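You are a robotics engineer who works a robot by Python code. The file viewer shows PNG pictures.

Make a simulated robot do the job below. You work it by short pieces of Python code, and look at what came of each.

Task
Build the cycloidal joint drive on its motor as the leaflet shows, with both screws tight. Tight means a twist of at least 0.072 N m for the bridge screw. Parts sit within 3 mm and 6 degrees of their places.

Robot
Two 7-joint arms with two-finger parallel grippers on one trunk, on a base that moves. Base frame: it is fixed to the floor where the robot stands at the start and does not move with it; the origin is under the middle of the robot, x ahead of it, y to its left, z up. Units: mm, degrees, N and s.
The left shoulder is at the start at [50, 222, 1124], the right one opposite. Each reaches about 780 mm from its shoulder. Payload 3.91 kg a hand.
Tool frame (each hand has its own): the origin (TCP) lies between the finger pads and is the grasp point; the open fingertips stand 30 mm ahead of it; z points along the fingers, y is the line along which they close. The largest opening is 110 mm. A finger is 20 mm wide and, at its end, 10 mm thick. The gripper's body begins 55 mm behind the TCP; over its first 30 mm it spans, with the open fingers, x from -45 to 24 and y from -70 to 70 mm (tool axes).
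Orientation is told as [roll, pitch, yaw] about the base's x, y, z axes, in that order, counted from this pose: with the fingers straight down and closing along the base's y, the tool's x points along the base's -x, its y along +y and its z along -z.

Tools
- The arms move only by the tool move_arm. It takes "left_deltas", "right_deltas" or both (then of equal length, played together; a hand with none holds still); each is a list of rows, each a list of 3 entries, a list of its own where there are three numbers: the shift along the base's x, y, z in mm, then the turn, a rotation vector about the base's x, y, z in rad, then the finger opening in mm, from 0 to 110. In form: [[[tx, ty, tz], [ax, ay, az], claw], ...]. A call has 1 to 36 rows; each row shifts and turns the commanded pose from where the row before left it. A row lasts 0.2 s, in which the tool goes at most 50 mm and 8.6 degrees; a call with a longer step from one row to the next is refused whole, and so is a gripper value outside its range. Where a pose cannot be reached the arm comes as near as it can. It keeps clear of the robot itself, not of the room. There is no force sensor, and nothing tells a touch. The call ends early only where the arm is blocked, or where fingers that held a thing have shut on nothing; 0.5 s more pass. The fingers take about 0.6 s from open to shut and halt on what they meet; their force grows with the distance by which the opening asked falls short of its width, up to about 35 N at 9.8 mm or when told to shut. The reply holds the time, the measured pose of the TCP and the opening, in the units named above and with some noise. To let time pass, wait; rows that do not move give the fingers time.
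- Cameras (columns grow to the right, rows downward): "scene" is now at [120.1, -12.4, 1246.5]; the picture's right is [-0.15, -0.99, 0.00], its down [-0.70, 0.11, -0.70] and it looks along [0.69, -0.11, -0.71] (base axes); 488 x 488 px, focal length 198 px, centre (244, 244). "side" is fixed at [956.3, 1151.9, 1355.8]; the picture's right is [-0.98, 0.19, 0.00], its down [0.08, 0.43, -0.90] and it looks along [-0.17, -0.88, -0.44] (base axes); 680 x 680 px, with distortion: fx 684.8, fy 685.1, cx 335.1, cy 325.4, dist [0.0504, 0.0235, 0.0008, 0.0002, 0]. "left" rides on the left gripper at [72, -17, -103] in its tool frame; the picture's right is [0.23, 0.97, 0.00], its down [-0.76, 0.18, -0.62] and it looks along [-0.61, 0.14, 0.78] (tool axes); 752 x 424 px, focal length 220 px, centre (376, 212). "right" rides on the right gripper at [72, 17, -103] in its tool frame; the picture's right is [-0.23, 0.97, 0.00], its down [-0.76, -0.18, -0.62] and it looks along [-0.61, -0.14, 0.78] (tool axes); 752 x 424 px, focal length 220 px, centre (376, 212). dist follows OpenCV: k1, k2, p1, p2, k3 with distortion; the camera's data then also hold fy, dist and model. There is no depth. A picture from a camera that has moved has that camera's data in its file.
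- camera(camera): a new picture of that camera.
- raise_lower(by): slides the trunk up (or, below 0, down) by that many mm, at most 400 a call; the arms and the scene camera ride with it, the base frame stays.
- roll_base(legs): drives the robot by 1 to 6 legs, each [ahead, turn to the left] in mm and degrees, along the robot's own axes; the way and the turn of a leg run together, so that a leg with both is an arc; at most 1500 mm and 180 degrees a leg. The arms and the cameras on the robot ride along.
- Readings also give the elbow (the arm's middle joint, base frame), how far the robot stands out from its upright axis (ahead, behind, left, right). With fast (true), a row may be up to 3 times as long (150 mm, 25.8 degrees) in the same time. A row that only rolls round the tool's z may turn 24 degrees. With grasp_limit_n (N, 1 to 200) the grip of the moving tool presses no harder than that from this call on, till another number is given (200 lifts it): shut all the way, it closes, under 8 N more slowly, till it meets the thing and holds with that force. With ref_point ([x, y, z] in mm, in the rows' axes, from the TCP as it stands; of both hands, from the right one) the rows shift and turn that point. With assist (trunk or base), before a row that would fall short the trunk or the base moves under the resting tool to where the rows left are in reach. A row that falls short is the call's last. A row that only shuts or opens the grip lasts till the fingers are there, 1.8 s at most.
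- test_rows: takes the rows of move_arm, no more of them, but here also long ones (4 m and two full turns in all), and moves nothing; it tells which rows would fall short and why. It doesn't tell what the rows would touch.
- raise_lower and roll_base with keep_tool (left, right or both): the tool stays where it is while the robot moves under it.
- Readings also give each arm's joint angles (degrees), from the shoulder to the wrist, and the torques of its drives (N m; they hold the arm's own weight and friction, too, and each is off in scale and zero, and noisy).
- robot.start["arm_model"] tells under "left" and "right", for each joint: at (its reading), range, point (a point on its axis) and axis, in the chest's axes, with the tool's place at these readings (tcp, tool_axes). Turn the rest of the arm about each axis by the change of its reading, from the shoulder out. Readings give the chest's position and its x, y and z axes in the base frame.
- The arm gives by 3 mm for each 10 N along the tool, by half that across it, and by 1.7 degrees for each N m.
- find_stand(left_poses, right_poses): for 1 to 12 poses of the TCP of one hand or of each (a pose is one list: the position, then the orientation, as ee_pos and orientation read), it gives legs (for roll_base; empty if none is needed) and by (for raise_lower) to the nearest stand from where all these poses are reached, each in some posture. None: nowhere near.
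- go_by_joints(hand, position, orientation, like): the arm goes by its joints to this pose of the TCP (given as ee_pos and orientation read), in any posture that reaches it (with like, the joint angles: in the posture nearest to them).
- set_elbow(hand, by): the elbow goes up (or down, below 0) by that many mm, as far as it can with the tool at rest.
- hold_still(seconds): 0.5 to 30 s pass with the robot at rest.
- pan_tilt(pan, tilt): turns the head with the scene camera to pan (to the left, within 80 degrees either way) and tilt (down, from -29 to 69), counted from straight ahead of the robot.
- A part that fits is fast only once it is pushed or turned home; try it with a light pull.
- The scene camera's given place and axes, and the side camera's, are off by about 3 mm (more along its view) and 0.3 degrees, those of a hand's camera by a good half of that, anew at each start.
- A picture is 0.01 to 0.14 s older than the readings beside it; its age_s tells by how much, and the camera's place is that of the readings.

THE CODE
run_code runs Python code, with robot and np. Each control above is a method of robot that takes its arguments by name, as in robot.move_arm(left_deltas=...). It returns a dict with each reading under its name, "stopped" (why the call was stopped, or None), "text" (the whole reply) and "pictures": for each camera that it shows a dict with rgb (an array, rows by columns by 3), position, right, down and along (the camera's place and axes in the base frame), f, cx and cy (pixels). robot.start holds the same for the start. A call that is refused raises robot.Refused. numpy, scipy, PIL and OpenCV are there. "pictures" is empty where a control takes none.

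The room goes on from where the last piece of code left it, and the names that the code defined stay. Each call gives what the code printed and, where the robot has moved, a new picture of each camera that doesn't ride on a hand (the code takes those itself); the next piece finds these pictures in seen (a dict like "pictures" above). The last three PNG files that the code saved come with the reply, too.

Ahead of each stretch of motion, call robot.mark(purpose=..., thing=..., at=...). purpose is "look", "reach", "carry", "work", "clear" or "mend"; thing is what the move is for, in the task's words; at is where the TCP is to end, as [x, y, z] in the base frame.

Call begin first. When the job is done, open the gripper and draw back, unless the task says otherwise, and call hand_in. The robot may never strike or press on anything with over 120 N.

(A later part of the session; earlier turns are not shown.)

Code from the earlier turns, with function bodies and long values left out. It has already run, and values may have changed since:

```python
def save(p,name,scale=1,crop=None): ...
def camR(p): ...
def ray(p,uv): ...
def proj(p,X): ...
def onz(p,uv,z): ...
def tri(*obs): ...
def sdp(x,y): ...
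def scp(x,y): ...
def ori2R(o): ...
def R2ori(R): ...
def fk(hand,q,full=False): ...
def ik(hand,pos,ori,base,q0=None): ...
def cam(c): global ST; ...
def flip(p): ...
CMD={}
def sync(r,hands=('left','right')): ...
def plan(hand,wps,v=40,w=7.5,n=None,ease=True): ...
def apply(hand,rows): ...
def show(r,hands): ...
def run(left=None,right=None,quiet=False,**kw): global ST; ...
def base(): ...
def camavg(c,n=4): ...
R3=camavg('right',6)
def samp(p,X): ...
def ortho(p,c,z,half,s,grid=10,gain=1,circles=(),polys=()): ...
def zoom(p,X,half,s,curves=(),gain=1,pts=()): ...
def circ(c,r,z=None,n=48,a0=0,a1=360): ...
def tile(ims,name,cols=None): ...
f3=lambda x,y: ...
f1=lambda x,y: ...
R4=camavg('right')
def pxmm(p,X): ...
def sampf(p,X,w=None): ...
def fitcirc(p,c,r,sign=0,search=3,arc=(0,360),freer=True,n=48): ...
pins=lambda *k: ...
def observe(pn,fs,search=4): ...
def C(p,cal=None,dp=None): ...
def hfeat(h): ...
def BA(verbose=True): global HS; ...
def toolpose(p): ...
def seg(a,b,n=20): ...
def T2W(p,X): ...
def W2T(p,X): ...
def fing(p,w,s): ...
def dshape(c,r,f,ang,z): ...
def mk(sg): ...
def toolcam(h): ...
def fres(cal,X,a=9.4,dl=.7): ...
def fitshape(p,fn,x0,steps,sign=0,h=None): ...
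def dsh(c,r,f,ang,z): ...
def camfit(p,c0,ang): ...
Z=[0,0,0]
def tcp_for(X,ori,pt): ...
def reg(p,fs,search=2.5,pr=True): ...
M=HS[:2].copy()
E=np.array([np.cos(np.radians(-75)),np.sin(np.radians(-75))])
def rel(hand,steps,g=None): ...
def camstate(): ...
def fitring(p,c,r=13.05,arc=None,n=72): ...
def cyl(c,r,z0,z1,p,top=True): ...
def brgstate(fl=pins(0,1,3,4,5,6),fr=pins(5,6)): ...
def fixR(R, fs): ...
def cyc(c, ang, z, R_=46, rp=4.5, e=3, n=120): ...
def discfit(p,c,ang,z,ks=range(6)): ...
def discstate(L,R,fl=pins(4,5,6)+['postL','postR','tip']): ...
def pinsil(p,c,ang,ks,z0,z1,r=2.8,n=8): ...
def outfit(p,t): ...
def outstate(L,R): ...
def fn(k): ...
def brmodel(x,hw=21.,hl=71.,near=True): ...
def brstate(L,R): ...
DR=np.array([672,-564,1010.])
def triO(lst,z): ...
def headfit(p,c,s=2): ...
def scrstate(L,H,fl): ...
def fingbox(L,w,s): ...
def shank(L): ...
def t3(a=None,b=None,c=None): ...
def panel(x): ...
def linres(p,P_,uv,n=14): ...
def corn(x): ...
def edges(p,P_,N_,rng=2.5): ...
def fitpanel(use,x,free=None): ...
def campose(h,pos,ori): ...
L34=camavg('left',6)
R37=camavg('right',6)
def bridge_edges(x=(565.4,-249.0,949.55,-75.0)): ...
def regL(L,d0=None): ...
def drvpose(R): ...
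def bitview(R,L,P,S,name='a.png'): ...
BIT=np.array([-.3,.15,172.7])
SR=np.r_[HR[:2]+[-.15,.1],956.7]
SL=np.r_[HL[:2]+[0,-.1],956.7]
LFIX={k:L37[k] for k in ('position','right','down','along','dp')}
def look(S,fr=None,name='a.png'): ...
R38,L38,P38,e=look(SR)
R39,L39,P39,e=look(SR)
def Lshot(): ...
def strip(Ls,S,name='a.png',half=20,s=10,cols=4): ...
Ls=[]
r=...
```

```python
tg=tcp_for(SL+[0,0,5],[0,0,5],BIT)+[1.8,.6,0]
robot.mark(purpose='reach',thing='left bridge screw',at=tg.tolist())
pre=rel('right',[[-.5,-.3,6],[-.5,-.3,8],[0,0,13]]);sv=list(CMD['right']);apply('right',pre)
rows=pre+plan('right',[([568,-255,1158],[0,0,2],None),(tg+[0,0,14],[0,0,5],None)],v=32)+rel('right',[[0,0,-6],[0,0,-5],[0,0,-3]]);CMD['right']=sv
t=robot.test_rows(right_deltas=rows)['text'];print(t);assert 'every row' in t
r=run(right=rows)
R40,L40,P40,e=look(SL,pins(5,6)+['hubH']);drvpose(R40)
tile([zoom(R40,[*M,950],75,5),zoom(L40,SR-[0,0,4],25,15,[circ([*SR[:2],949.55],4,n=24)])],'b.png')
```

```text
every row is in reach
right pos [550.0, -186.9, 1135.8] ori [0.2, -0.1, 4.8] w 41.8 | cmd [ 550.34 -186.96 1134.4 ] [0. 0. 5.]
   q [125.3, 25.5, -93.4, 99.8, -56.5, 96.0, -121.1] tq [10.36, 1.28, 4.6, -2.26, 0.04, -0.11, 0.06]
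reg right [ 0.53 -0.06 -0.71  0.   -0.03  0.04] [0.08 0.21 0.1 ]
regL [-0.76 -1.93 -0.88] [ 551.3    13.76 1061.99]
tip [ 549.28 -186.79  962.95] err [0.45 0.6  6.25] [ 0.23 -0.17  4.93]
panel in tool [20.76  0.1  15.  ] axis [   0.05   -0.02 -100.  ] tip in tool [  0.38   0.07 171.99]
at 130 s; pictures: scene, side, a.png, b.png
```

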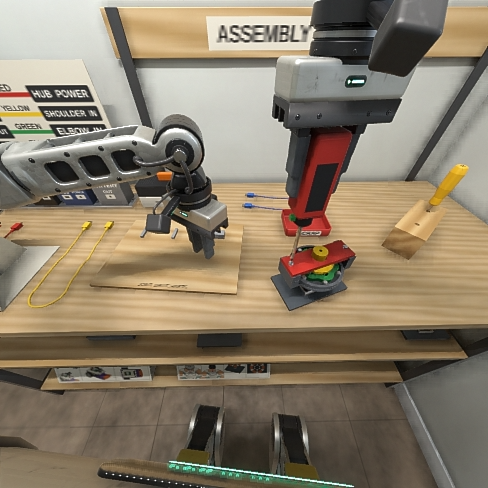

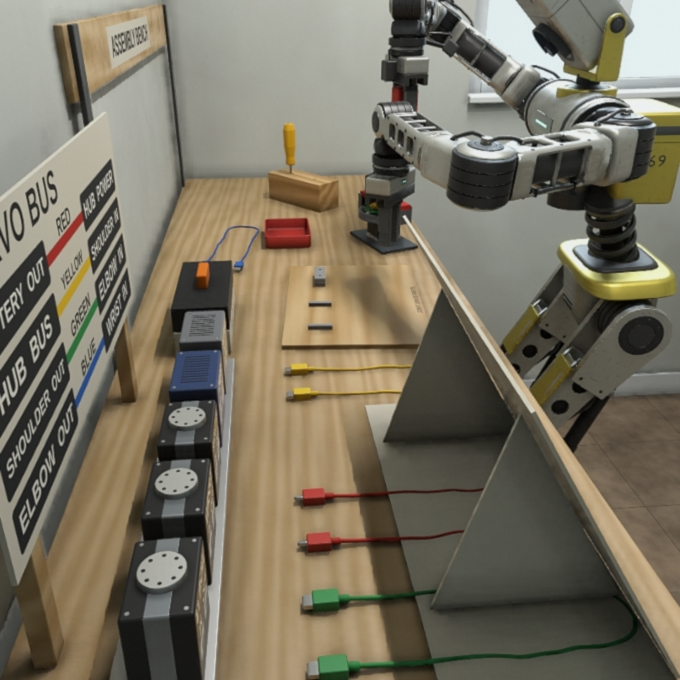

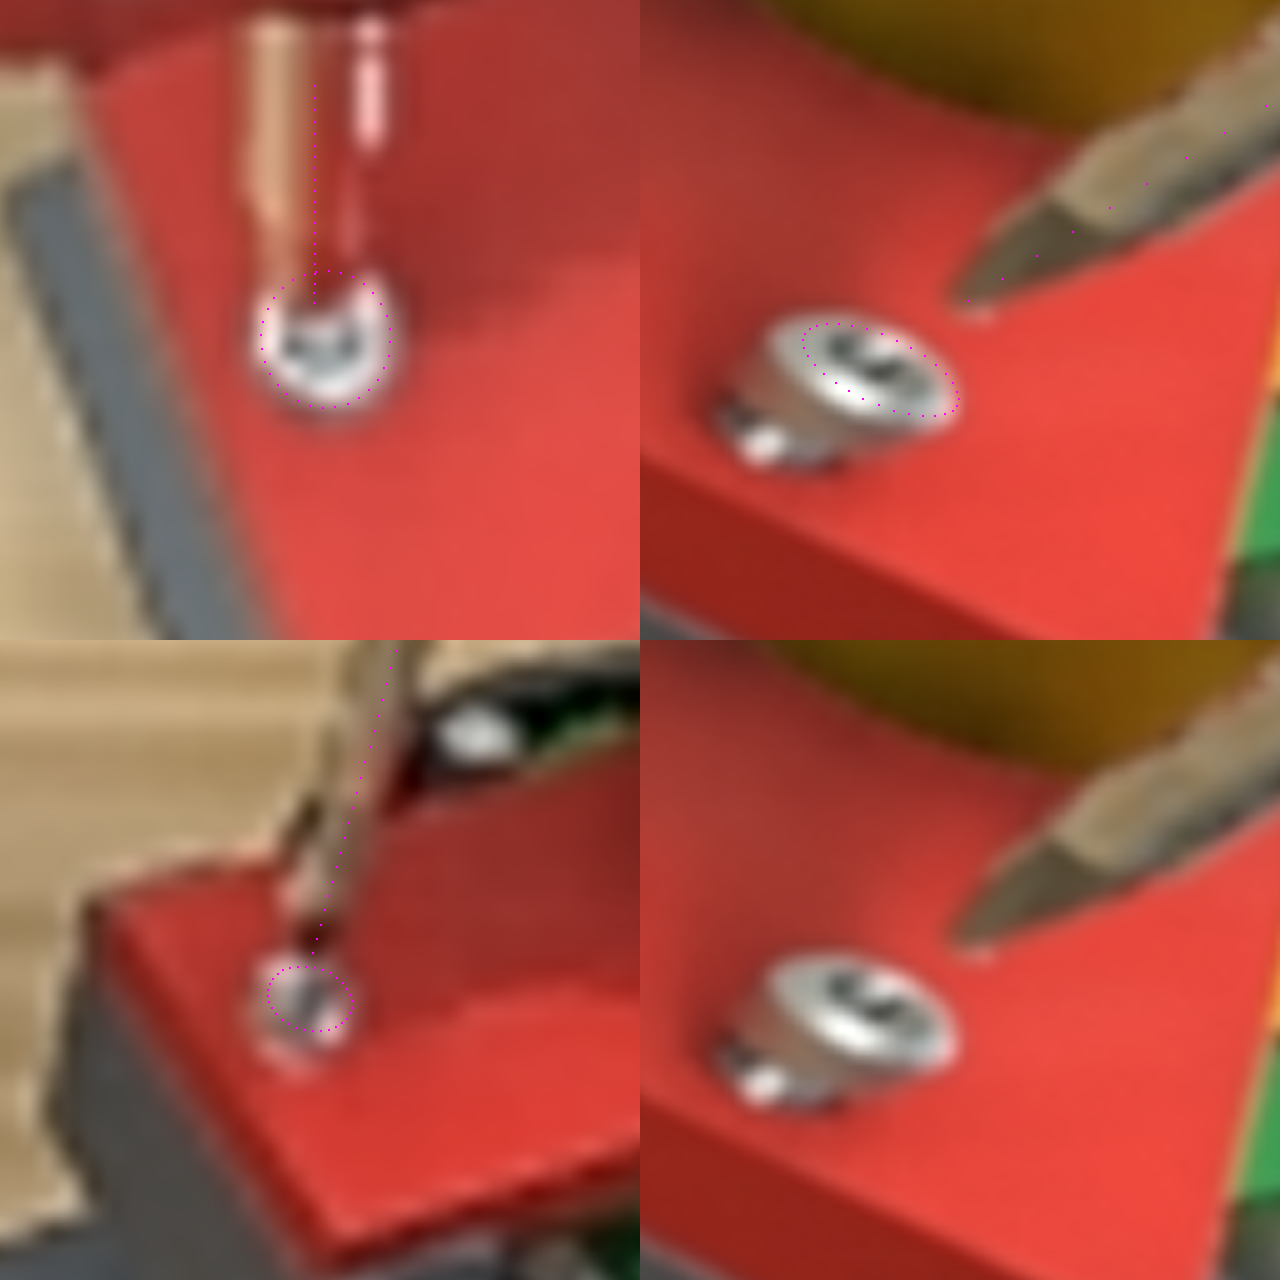

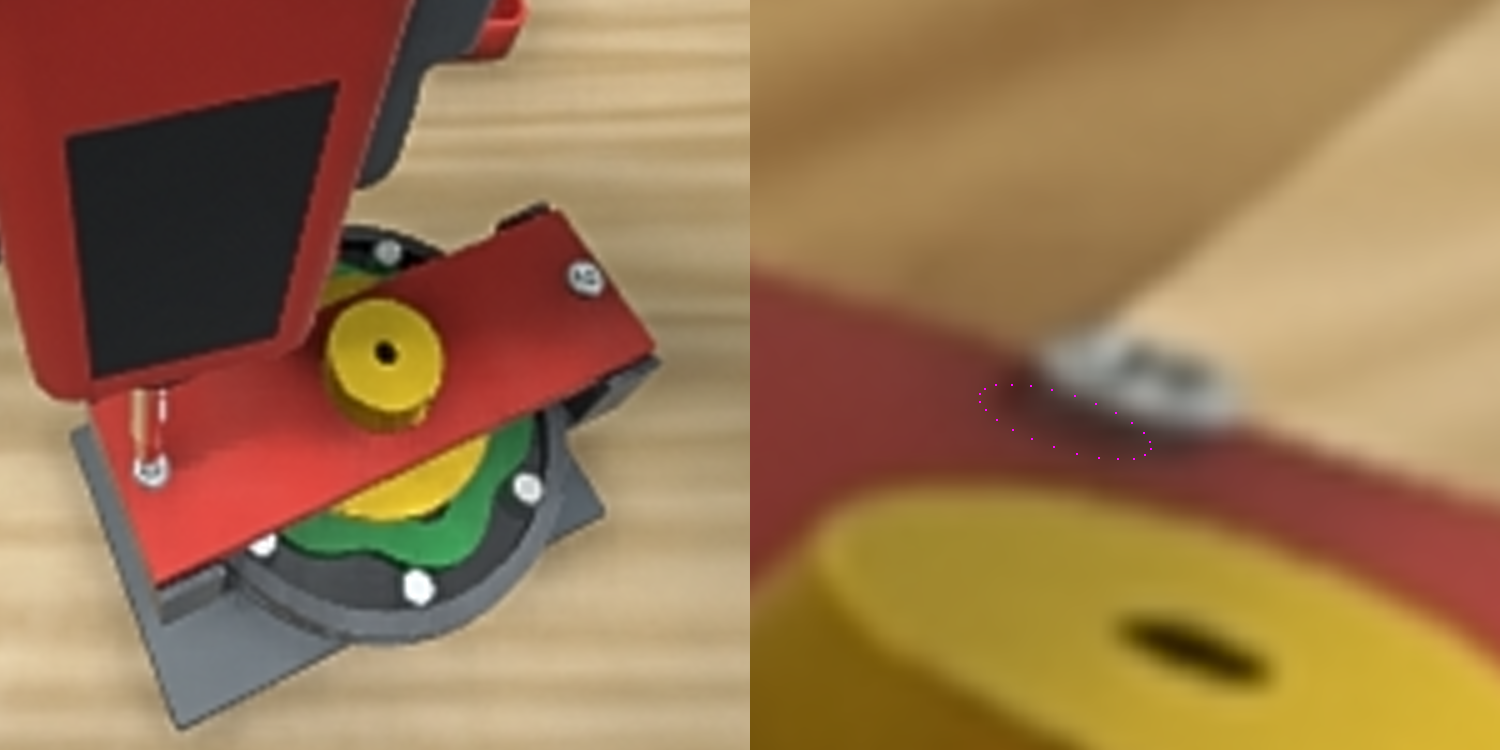

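```python
r=run(right=rel('right',[[-.3,-.5,-2.8],[0,0,-2.2]]))
R41,L41,P41,e=look(SL,pins(5,6)+['hubH'],'b.png')
assert np.linalg.norm(e[:2])<1.1
robot.mark(purpose='work',thing='left bridge screw',at=[548.8,-187.4,1124])
zc=CMD['right'][0][2];d=(zc-1-1122.8)/5
r=run(right=rel('right',[[-.8*e[0],-.8*e[1],-1]]+[[0,0,-d]]*5+[[0,0,-.2]]*24))
Ls=[];pk=0
for i in range(14):
    r=robot.hold_still(seconds=.5);Ls.append(Lshot());print(r['time_s'],r['right_ee_pos'],r['right_orientation'],r['right_joint torques'])
    if r['right_joint torques'][6]>.25 or pk: pk+=1
    if pk>=3: break
strip(Ls[-4:],SL,half=26,s=8)
```

```text
right pos [550.2, -188.7, 1130.6] ori [0.3, -0.2, 4.8] w 41.8 | cmd [ 550.04 -187.46 1129.4 ] [0. 0. 5.]
   q [124.9, 25.8, -93.6, 100.5, -57.0, 95.4, -121.0] tq [10.42, 1.26, 4.67, -2.19, -0.04, -0.12, 0.05]
reg right [-0.26 -0.98 -0.91 -0.03 -0.    0.03] [0.1  0.25 0.14]
regL [-0.71 -2.03 -1.02] [ 551.34   13.66 1061.84]
tip [ 549.82 -187.71  957.71] err [ 0.99 -0.32  1.01] [ 0.29 -0.08  4.89]
right pos [550.2, -187.4, 1123.2] ori [0.1, -0.5, 5.7] w 41.8 | cmd [ 549.25 -187.21 1118.  ] [0. 0. 5.]
   q [124.2, 26.0, -93.6, 101.9, -58.1, 94.7, -120.9] tq [7.29, -0.62, 2.14, -0.66, 0.51, 0.03, 0.42]
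138.0 [550.1, -187.7, 1123.2] [0.1, -0.5, 6.1] [6.76, 0.51, 1.55, -1.23, 0.38, 0.01, 0.5]
138.5 [550.2, -187.8, 1123.2] [0.1, -0.6, 5.9] [7.45, 0.43, 2.07, -1.1, 0.44, -0.02, 0.42]
139.0 [550.2, -187.9, 1123.2] [0.1, -0.6, 5.8] [6.94, 0.01, 2.03, -1.05, 0.43, 0.02, 0.37]
at 139 s; pictures: scene, side, b.png, a.png
```

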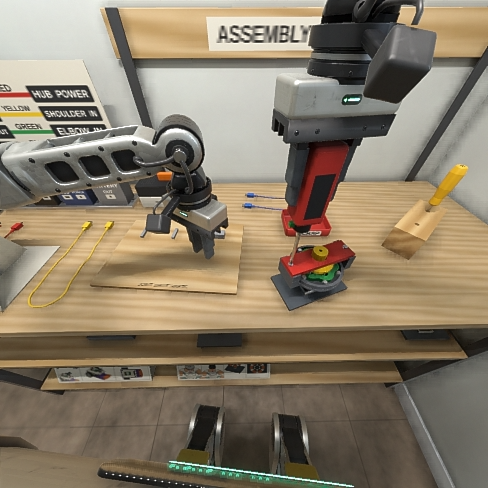

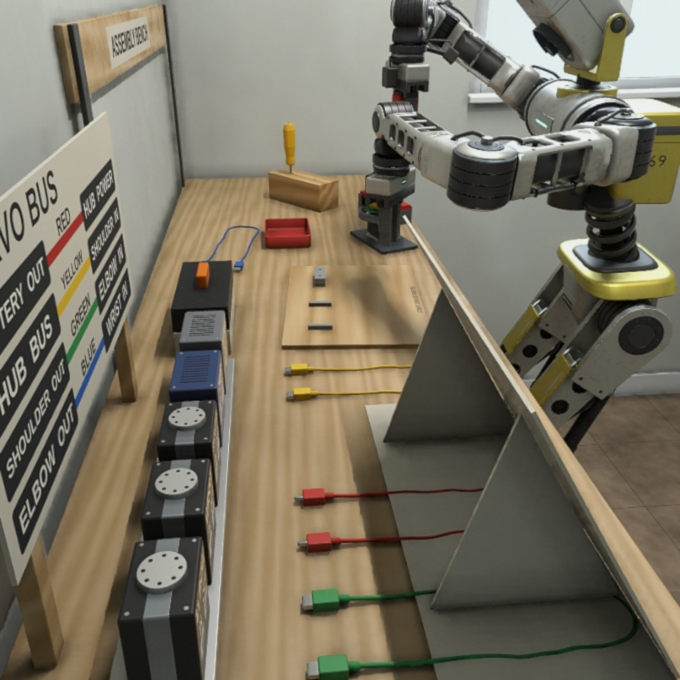

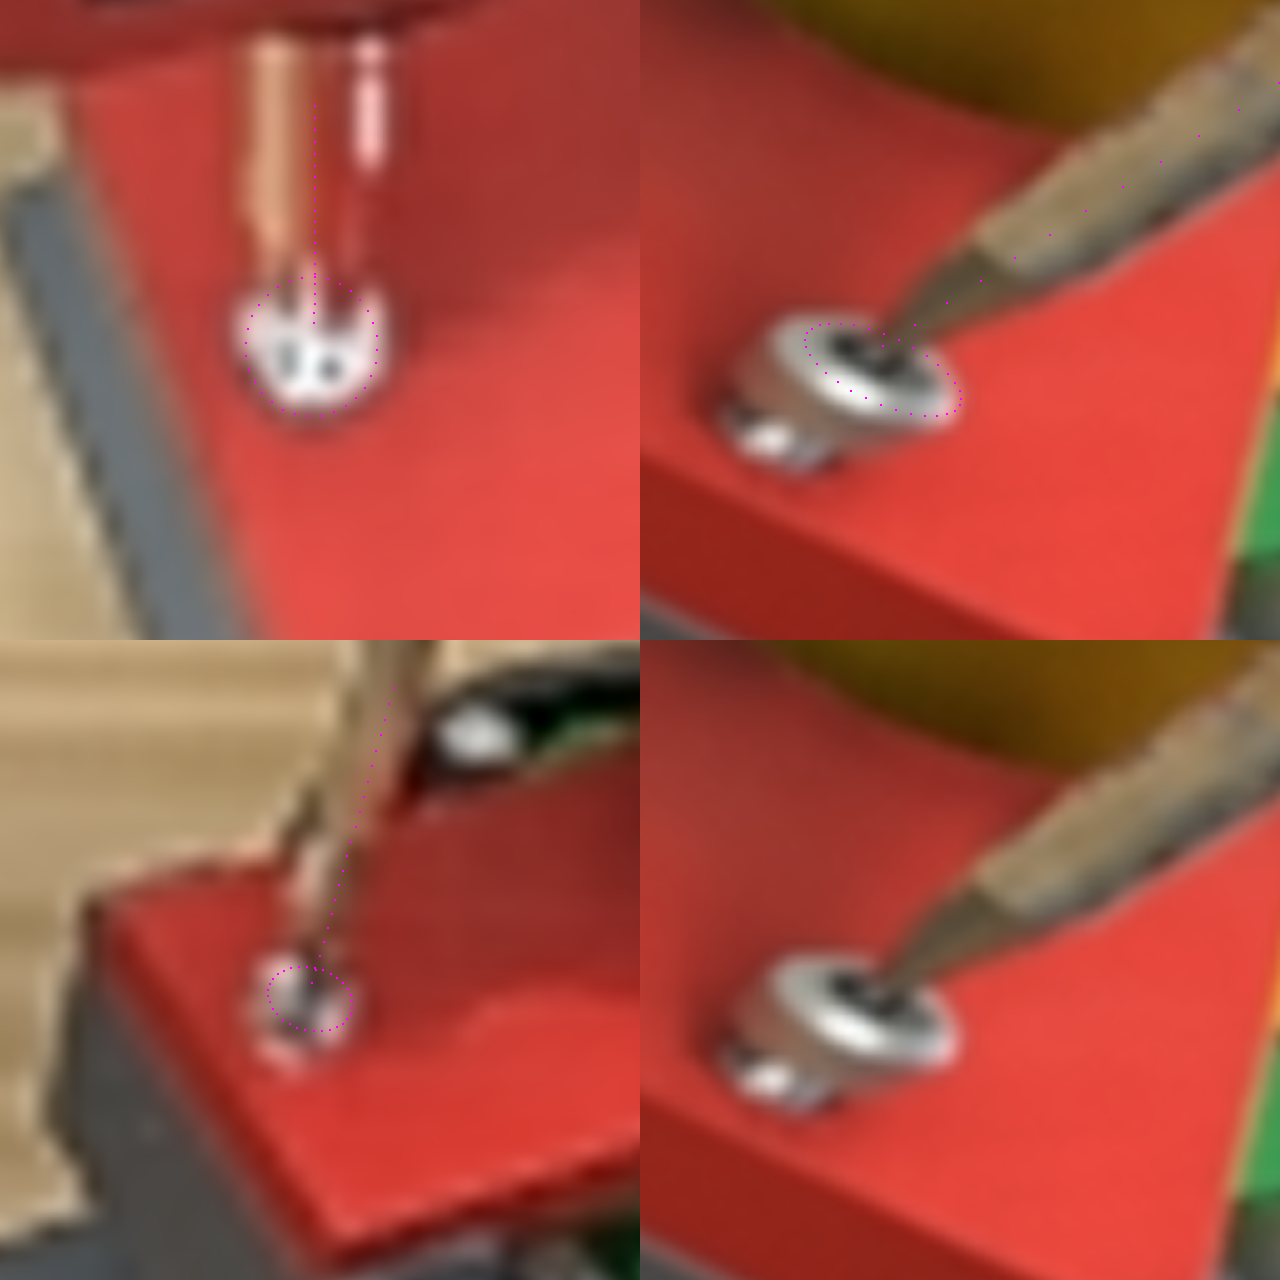

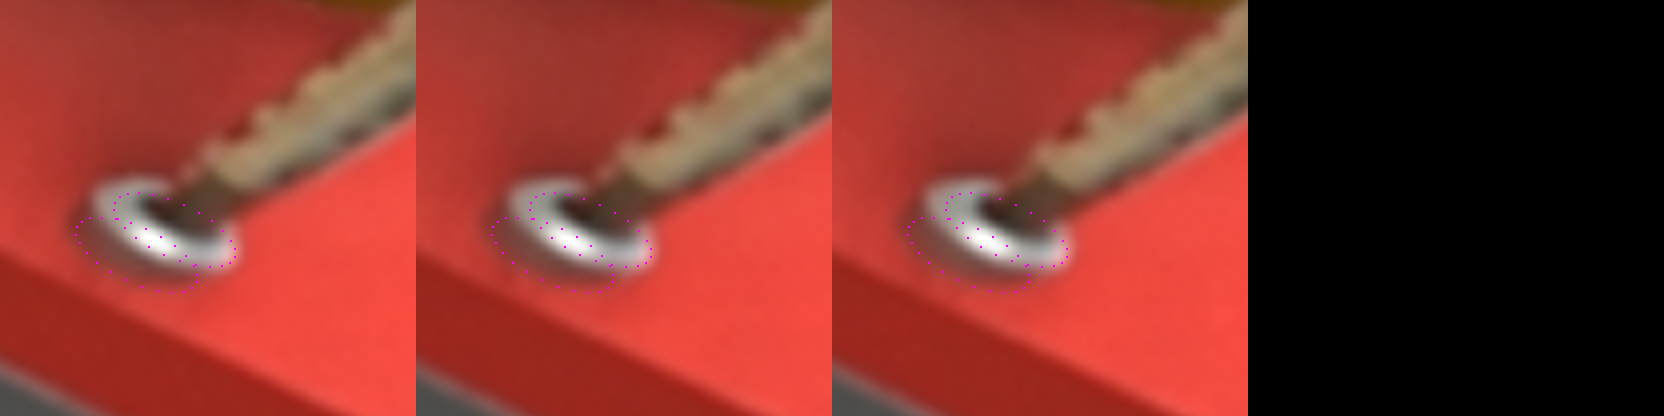

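```python
DH=np.array([666.5,-557.6,919.])
tg=tcp_for(DH+[0,0,22],[0,0,-55.8],BIT)+[.8,.6,0]
robot.mark(purpose='carry',thing='power screwdriver',at=[666.5,-557.6,1027.5])
pre=rel('right',[[0,0,6],[0,0,8],[0,0,13]]);sv=list(CMD['right']);apply('right',pre)
rows=pre+plan('right',[([585,-310,1160],[0,0,-14],None),(tg+[-8,26,20],[0,0,-54],None),(tg+[0,0,8],[0,0,-55.8],None)],v=38)+rel('right',[[0,0,-5],[0,0,-3]]);CMD['right']=sv
t=robot.test_rows(right_deltas=rows)['text'];print(t);assert 'every row' in t
r=run(right=rows)
R42=camavg('right');L42=camavg('left');L42.update(LFIX);regL(L42,LFIX['dp'][:3].copy());P42=camavg('scene');reg(P42,pins(5,6)+['hubH'])
drvpose(R42)
c,rr_,_=fitcirc(R42,DH,4.8,-1,3);tip=T2W(R42,BIT);print('hole',c,rr_,'tip',tip,tip-c)
ob=[]
for q_ in (R4,R3,L42,P42):
    c2,r2,_=fitcirc(q_,DH,4.8,-1,3);print(c2,r2);ob.append((C(q_),proj(C(q_),c2)))
print(tri(*ob,(C(R42),proj(C(R42),c))))
cv=[seg(tip,T2W(R42,BIT-[0,0,40]),21),circ(c,4.8)]
tile([zoom(R42,DH+[0,0,10],16,16,cv),zoom(L42,DH+[0,0,10],32,8,cv),zoom(P42,DH+[0,0,10],16,16,cv)],'a.png')
tile([zoom(L42,[*M,945],100,5)],'b.png')
```

```text
every row is in reach
right pos [665.9, -556.4, 1114.7] ori [-0.2, 0.0, -55.6] w 41.8 | cmd [ 667.01 -556.84 1113.7 ] [  0.    0.  -55.8]
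   q [115.6, 37.4, -106.9, 40.4, -76.4, 104.8, -134.0] tq [14.55, -3.42, 3.69, -0.89, 0.05, -0.08, 0.07]
regL [ 0.68 -2.02 -0.91] [ 552.74   13.67 1061.96]
reg scene [ 1.1  -0.36 -0.19  0.   -0.05  0.02] [0.05 0.59 0.37]
panel in tool [20.72  0.07 15.03] axis [   0.11    0.02 -100.  ] tip in tool [  0.25   0.01 172.  ]
hole [ 664.57 -559.47  919.  ] 5.13168784611008 tip [ 664.31 -557.91  942.94] [-0.26  1.57 23.94]
[ 666.93 -556.95  919.  ] 5.265650949078835
[ 666.54 -557.68  919.  ] 5.500425308511193
[ 666.81 -557.51  919.  ] 5.163514671283857
[ 668.02 -560.64  919.  ] 5.143068291576659
(array([ 666.48, -558.5 ,  919.04]), [[-1.3, 0.1], [-0.4, 0.1], [-0.6, 0.1], [-0.3, 0.4], [1.7, -0.2]])
at 143 s; pictures: scene, side, a.png, b.png
```

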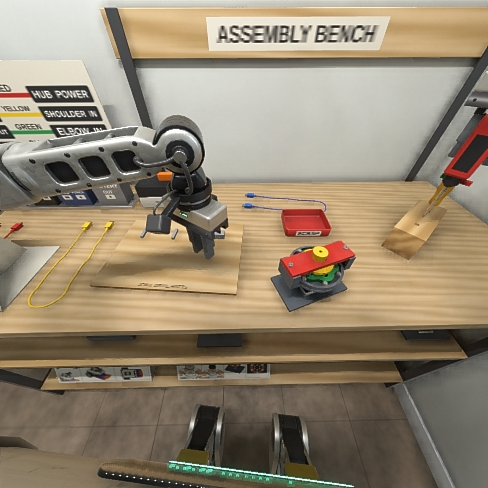

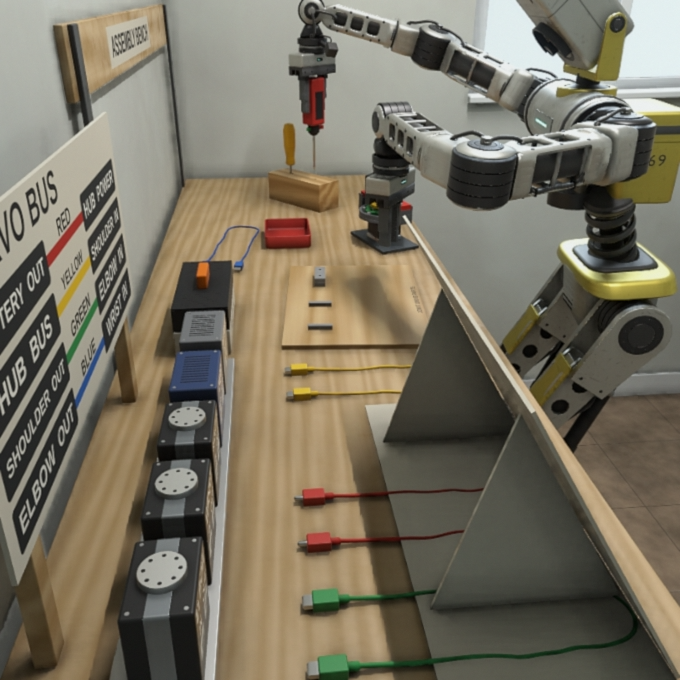

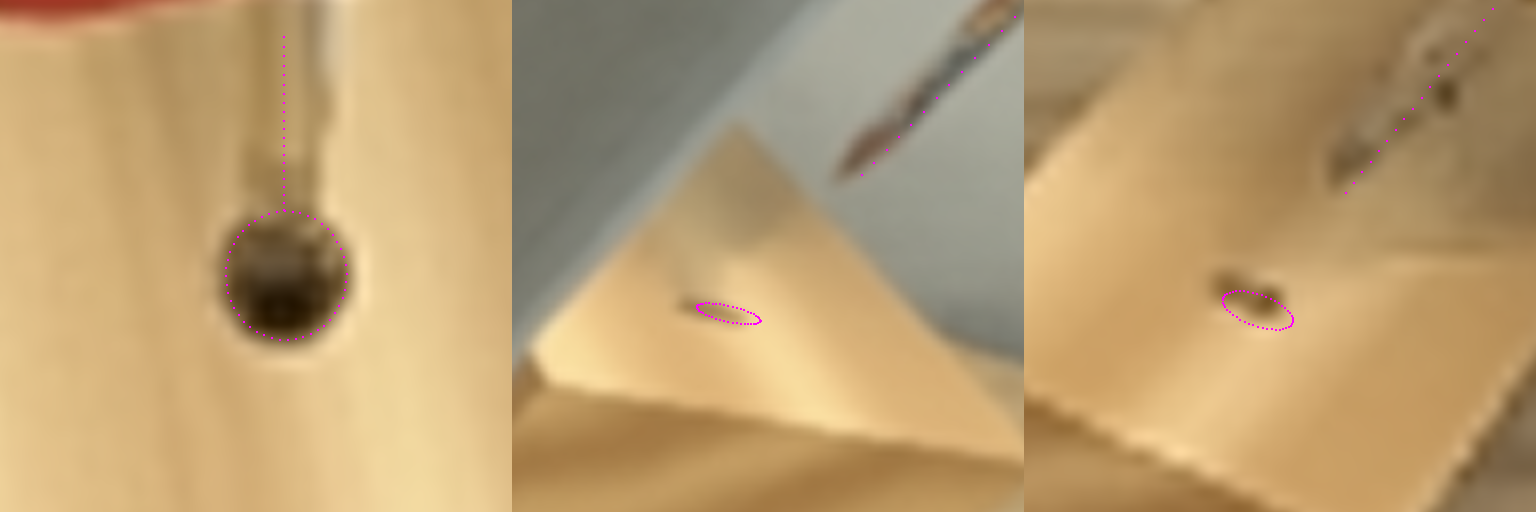

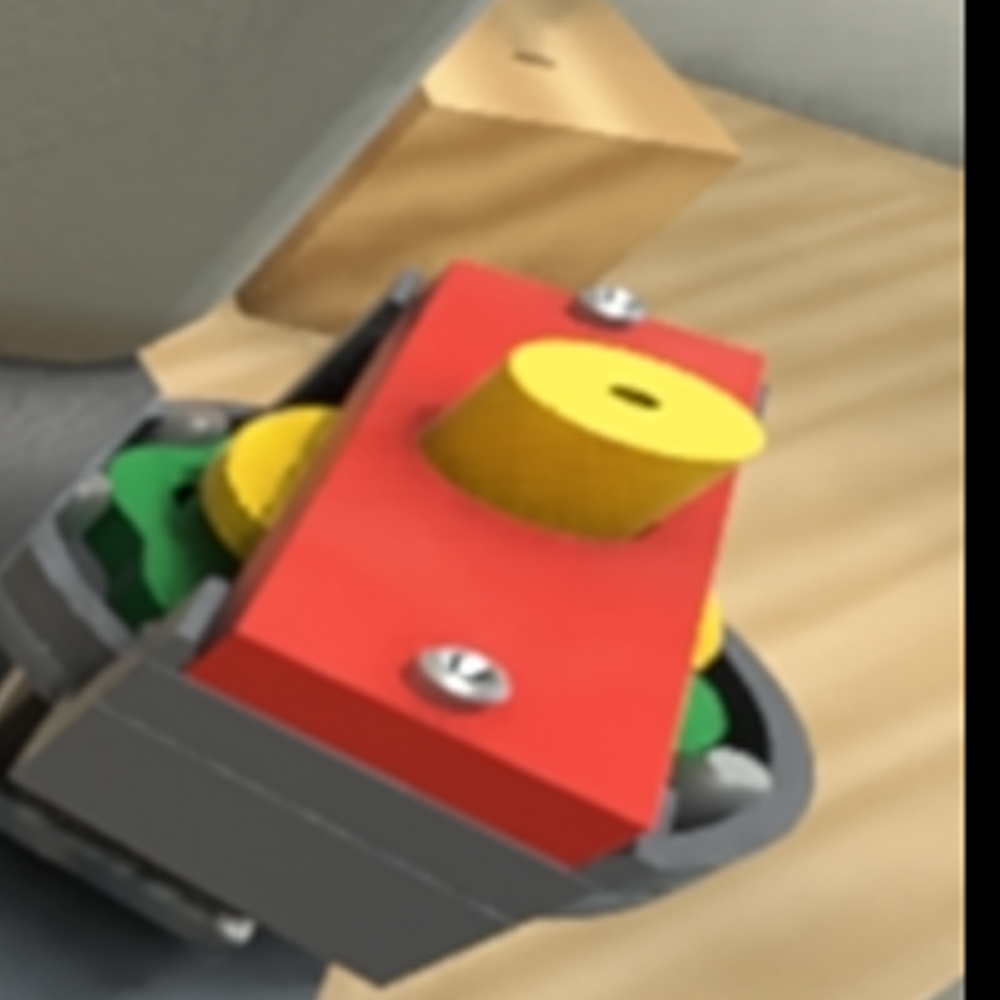

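```python
r=run(right=rel('right',[[.3,-1.1,-8],[0,0,-9],[0,0,-6],[0,0,-5],[0,0,-6]]))
if r['right_ee_pos'][2]-CMD['right'][0][2]<3 and not r['stopped']:
    d=CMD['right'][0][2]-1027.2
    r=run(right=rel('right',[[0,0,-d*f] for f in (.14,.22,.24,.2,.13,.07)]))
R43=camavg('right',3);drvpose(R43);print(toolpose(R43)[0])
L43=camavg('left',3);L43.update({k:L42[k] for k in LFIX})
tile([zoom(L34,DH+[0,0,25],50,6),zoom(L43,DH+[0,0,25],50,6)],'a.png')
```

```text
right pos [667.8, -559.5, 1081.6] ori [-0.1, 0.1, -55.6] w 41.8 | cmd [ 667.31 -557.94 1079.7 ] [  0.    0.  -55.8]
   q [113.8, 40.0, -109.4, 45.3, -74.7, 100.2, -132.3] tq [12.86, -2.64, 3.55, -0.65, -0.07, -0.24, 0.07]
right pos [667.1, -558.0, 1028.5] ori [-0.2, -0.2, -55.8] w 41.8 | cmd [ 667.31 -557.94 1027.2 ] [  0.    0.  -55.8]
   q [109.2, 43.7, -109.4, 52.4, -75.8, 93.9, -129.0] tq [14.06, -3.09, 4.03, -1.36, 0.11, -0.1, -0.02]
panel in tool [20.76  0.08 14.95] axis [   0.14    0.03 -100.  ] tip in tool [  0.25   0.02 171.92]
[ 667.46 -558.52 1028.62]
at 145 s; pictures: scene, side, a.png
```

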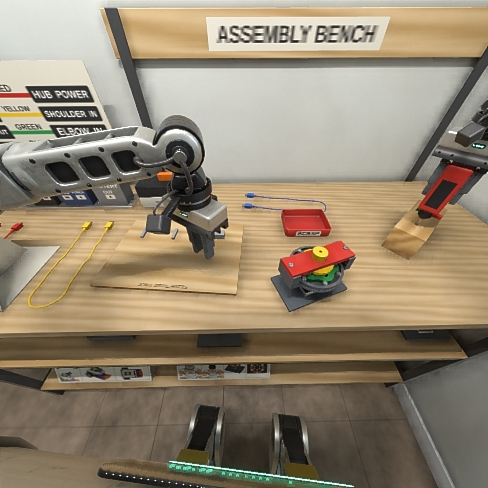

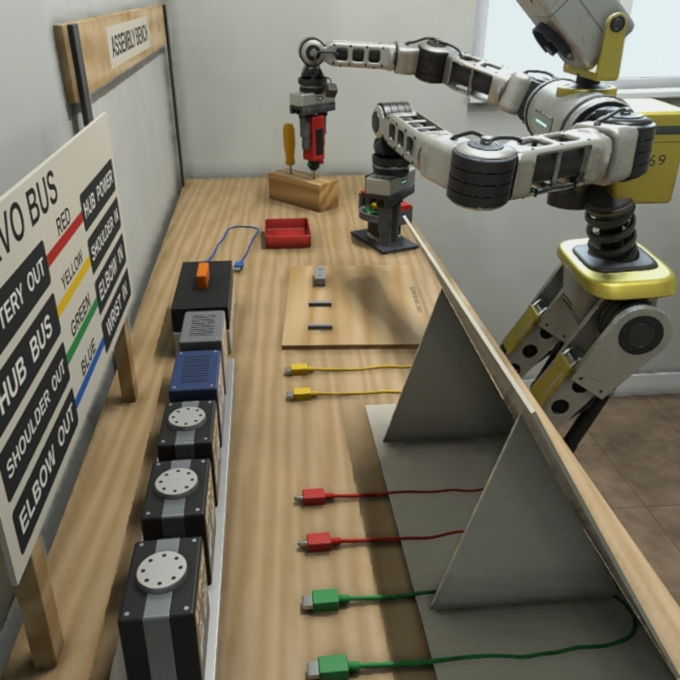

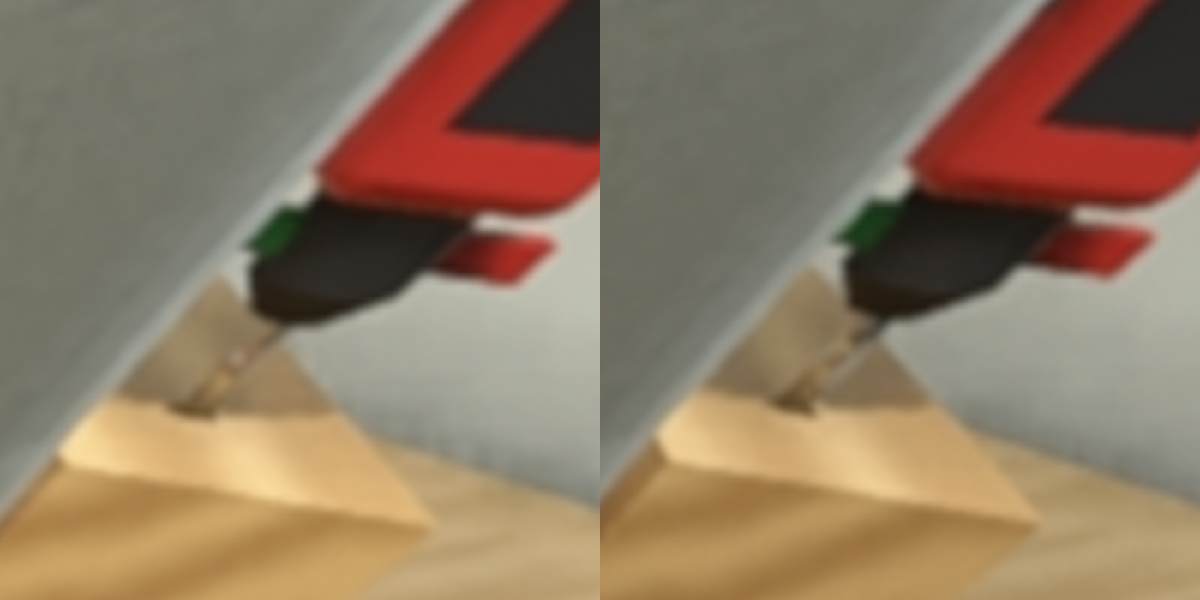

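```python
robot.mark(purpose='clear',thing='power screwdriver',at=[570,-430,1100])
r=run(right=rel('right',[[0,0,-.9]])+[[Z,Z,80]],quiet=True)
rr=plan('right',[([660,-548,1075],None,95),([570,-430,1100],[0,0,-45],110)],v=34)
rl=plan('left',[([600,40,1040],[0,0,-25],110)],n=len(rr))
t=robot.test_rows(left_deltas=rl,right_deltas=rr)['text'];print(t);assert 'every row' in t
r=run(left=rl,right=rr)
R44=camavg('right');L44=camavg('left');P44=camavg('scene',6);D44=camavg('side',6)
reg(P44,pins(5,6)+['hubH'])
print('bridge',fitshape(P44,lambda k:bridge_edges([k[0],k[1],949.55,k[2]]),[565.2,-249,-75],[.3,.3,.2])[0])
def fn(k):
    P_,N_=cyc(k[:2],k[2],924.65,46,5.55,2.95);i=np.r_[22:38,78:105];return P_[i],N_[i]
y,s=fitshape(R37,fn,[*(M+3*E),-75],[.3,.3,.5]);print('disc',y,y[:2]-M-3*E)
tile([zoom(P44,[*M,935],50,7),zoom(D44,[*M,935],50,7),zoom(P44,DR,50,7),zoom(L44,[*M,940],87,4)],'a.png',2)
```

```text
every row is in reach
left pos [599.2, 39.9, 1040.1] ori [-0.2, -0.2, -25.0] w 110.0 | cmd [ 600.   40. 1040.] [  0.   0. -25.]
   q [98.3, 48.0, -78.0, 117.0, -76.4, 103.3, -122.4] tq [11.14, 0.55, 5.79, -2.11, 0.09, -0.15, -0.19]
right pos [569.7, -430.4, 1099.1] ori [-0.1, -0.1, -45.2] w 110.0 | cmd [ 570. -430. 1100.] [  0.   0. -45.]
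   q [124.9, 55.4, -105.8, 95.0, -69.4, 101.7, -107.2] tq [9.03, -3.34, 4.59, -1.48, 0.14, -0.17, 0.08]
reg scene [ 1.18 -0.33 -0.04 -0.   -0.05  0.02] [0.04 0.58 0.34]
bridge [ 565.51 -249.34  -75.01]
disc [ 566.2  -252.16  -75.04] [ 0.03 -0.25]
at 148 s; pictures: scene, side, a.png
```

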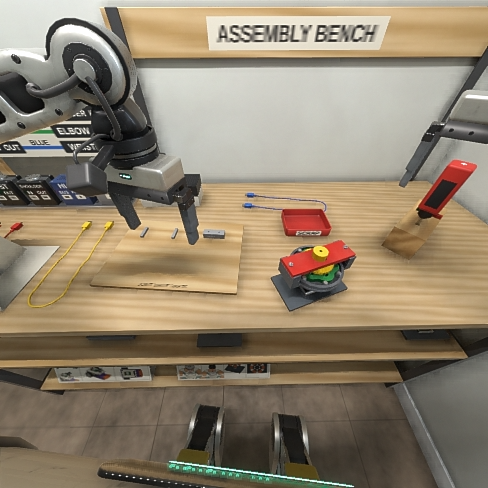

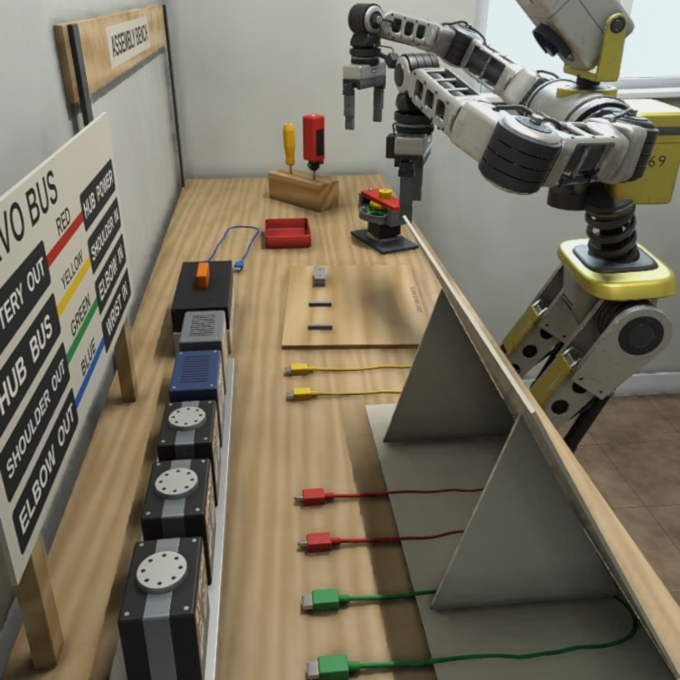

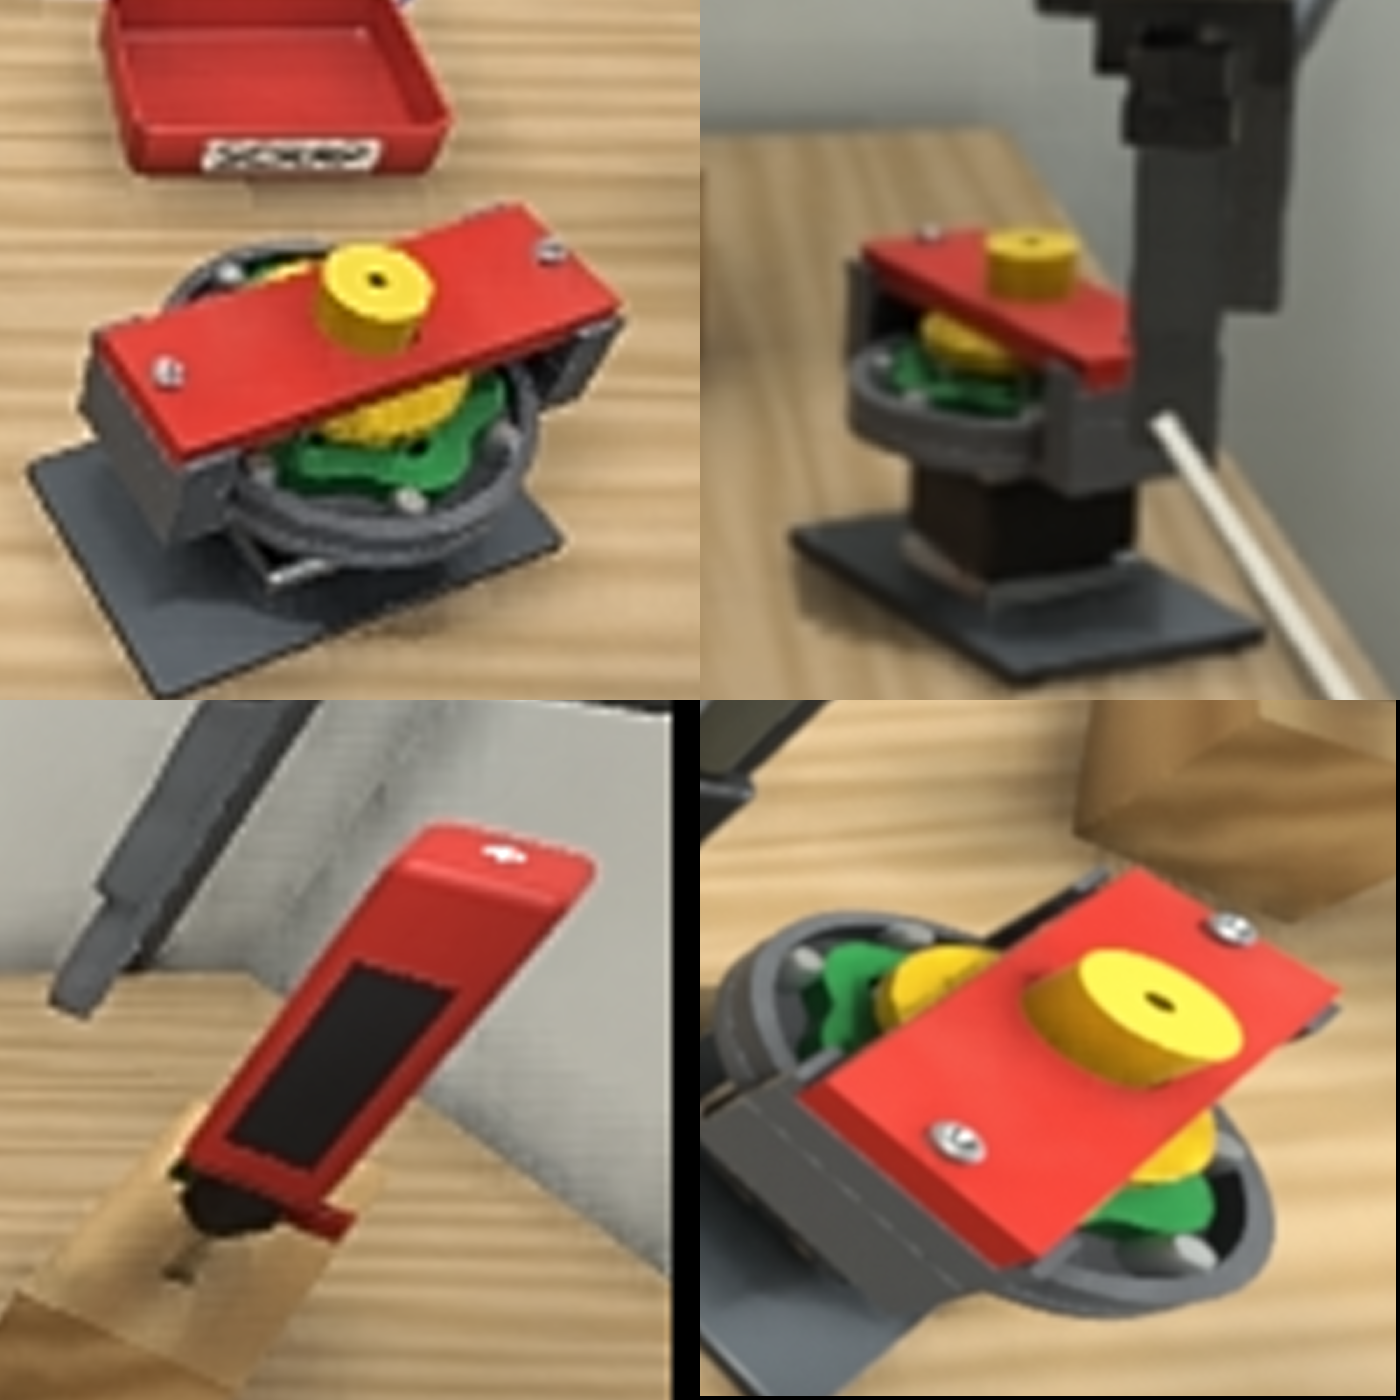

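Request:
hand_in()

```text
Handed in.
```

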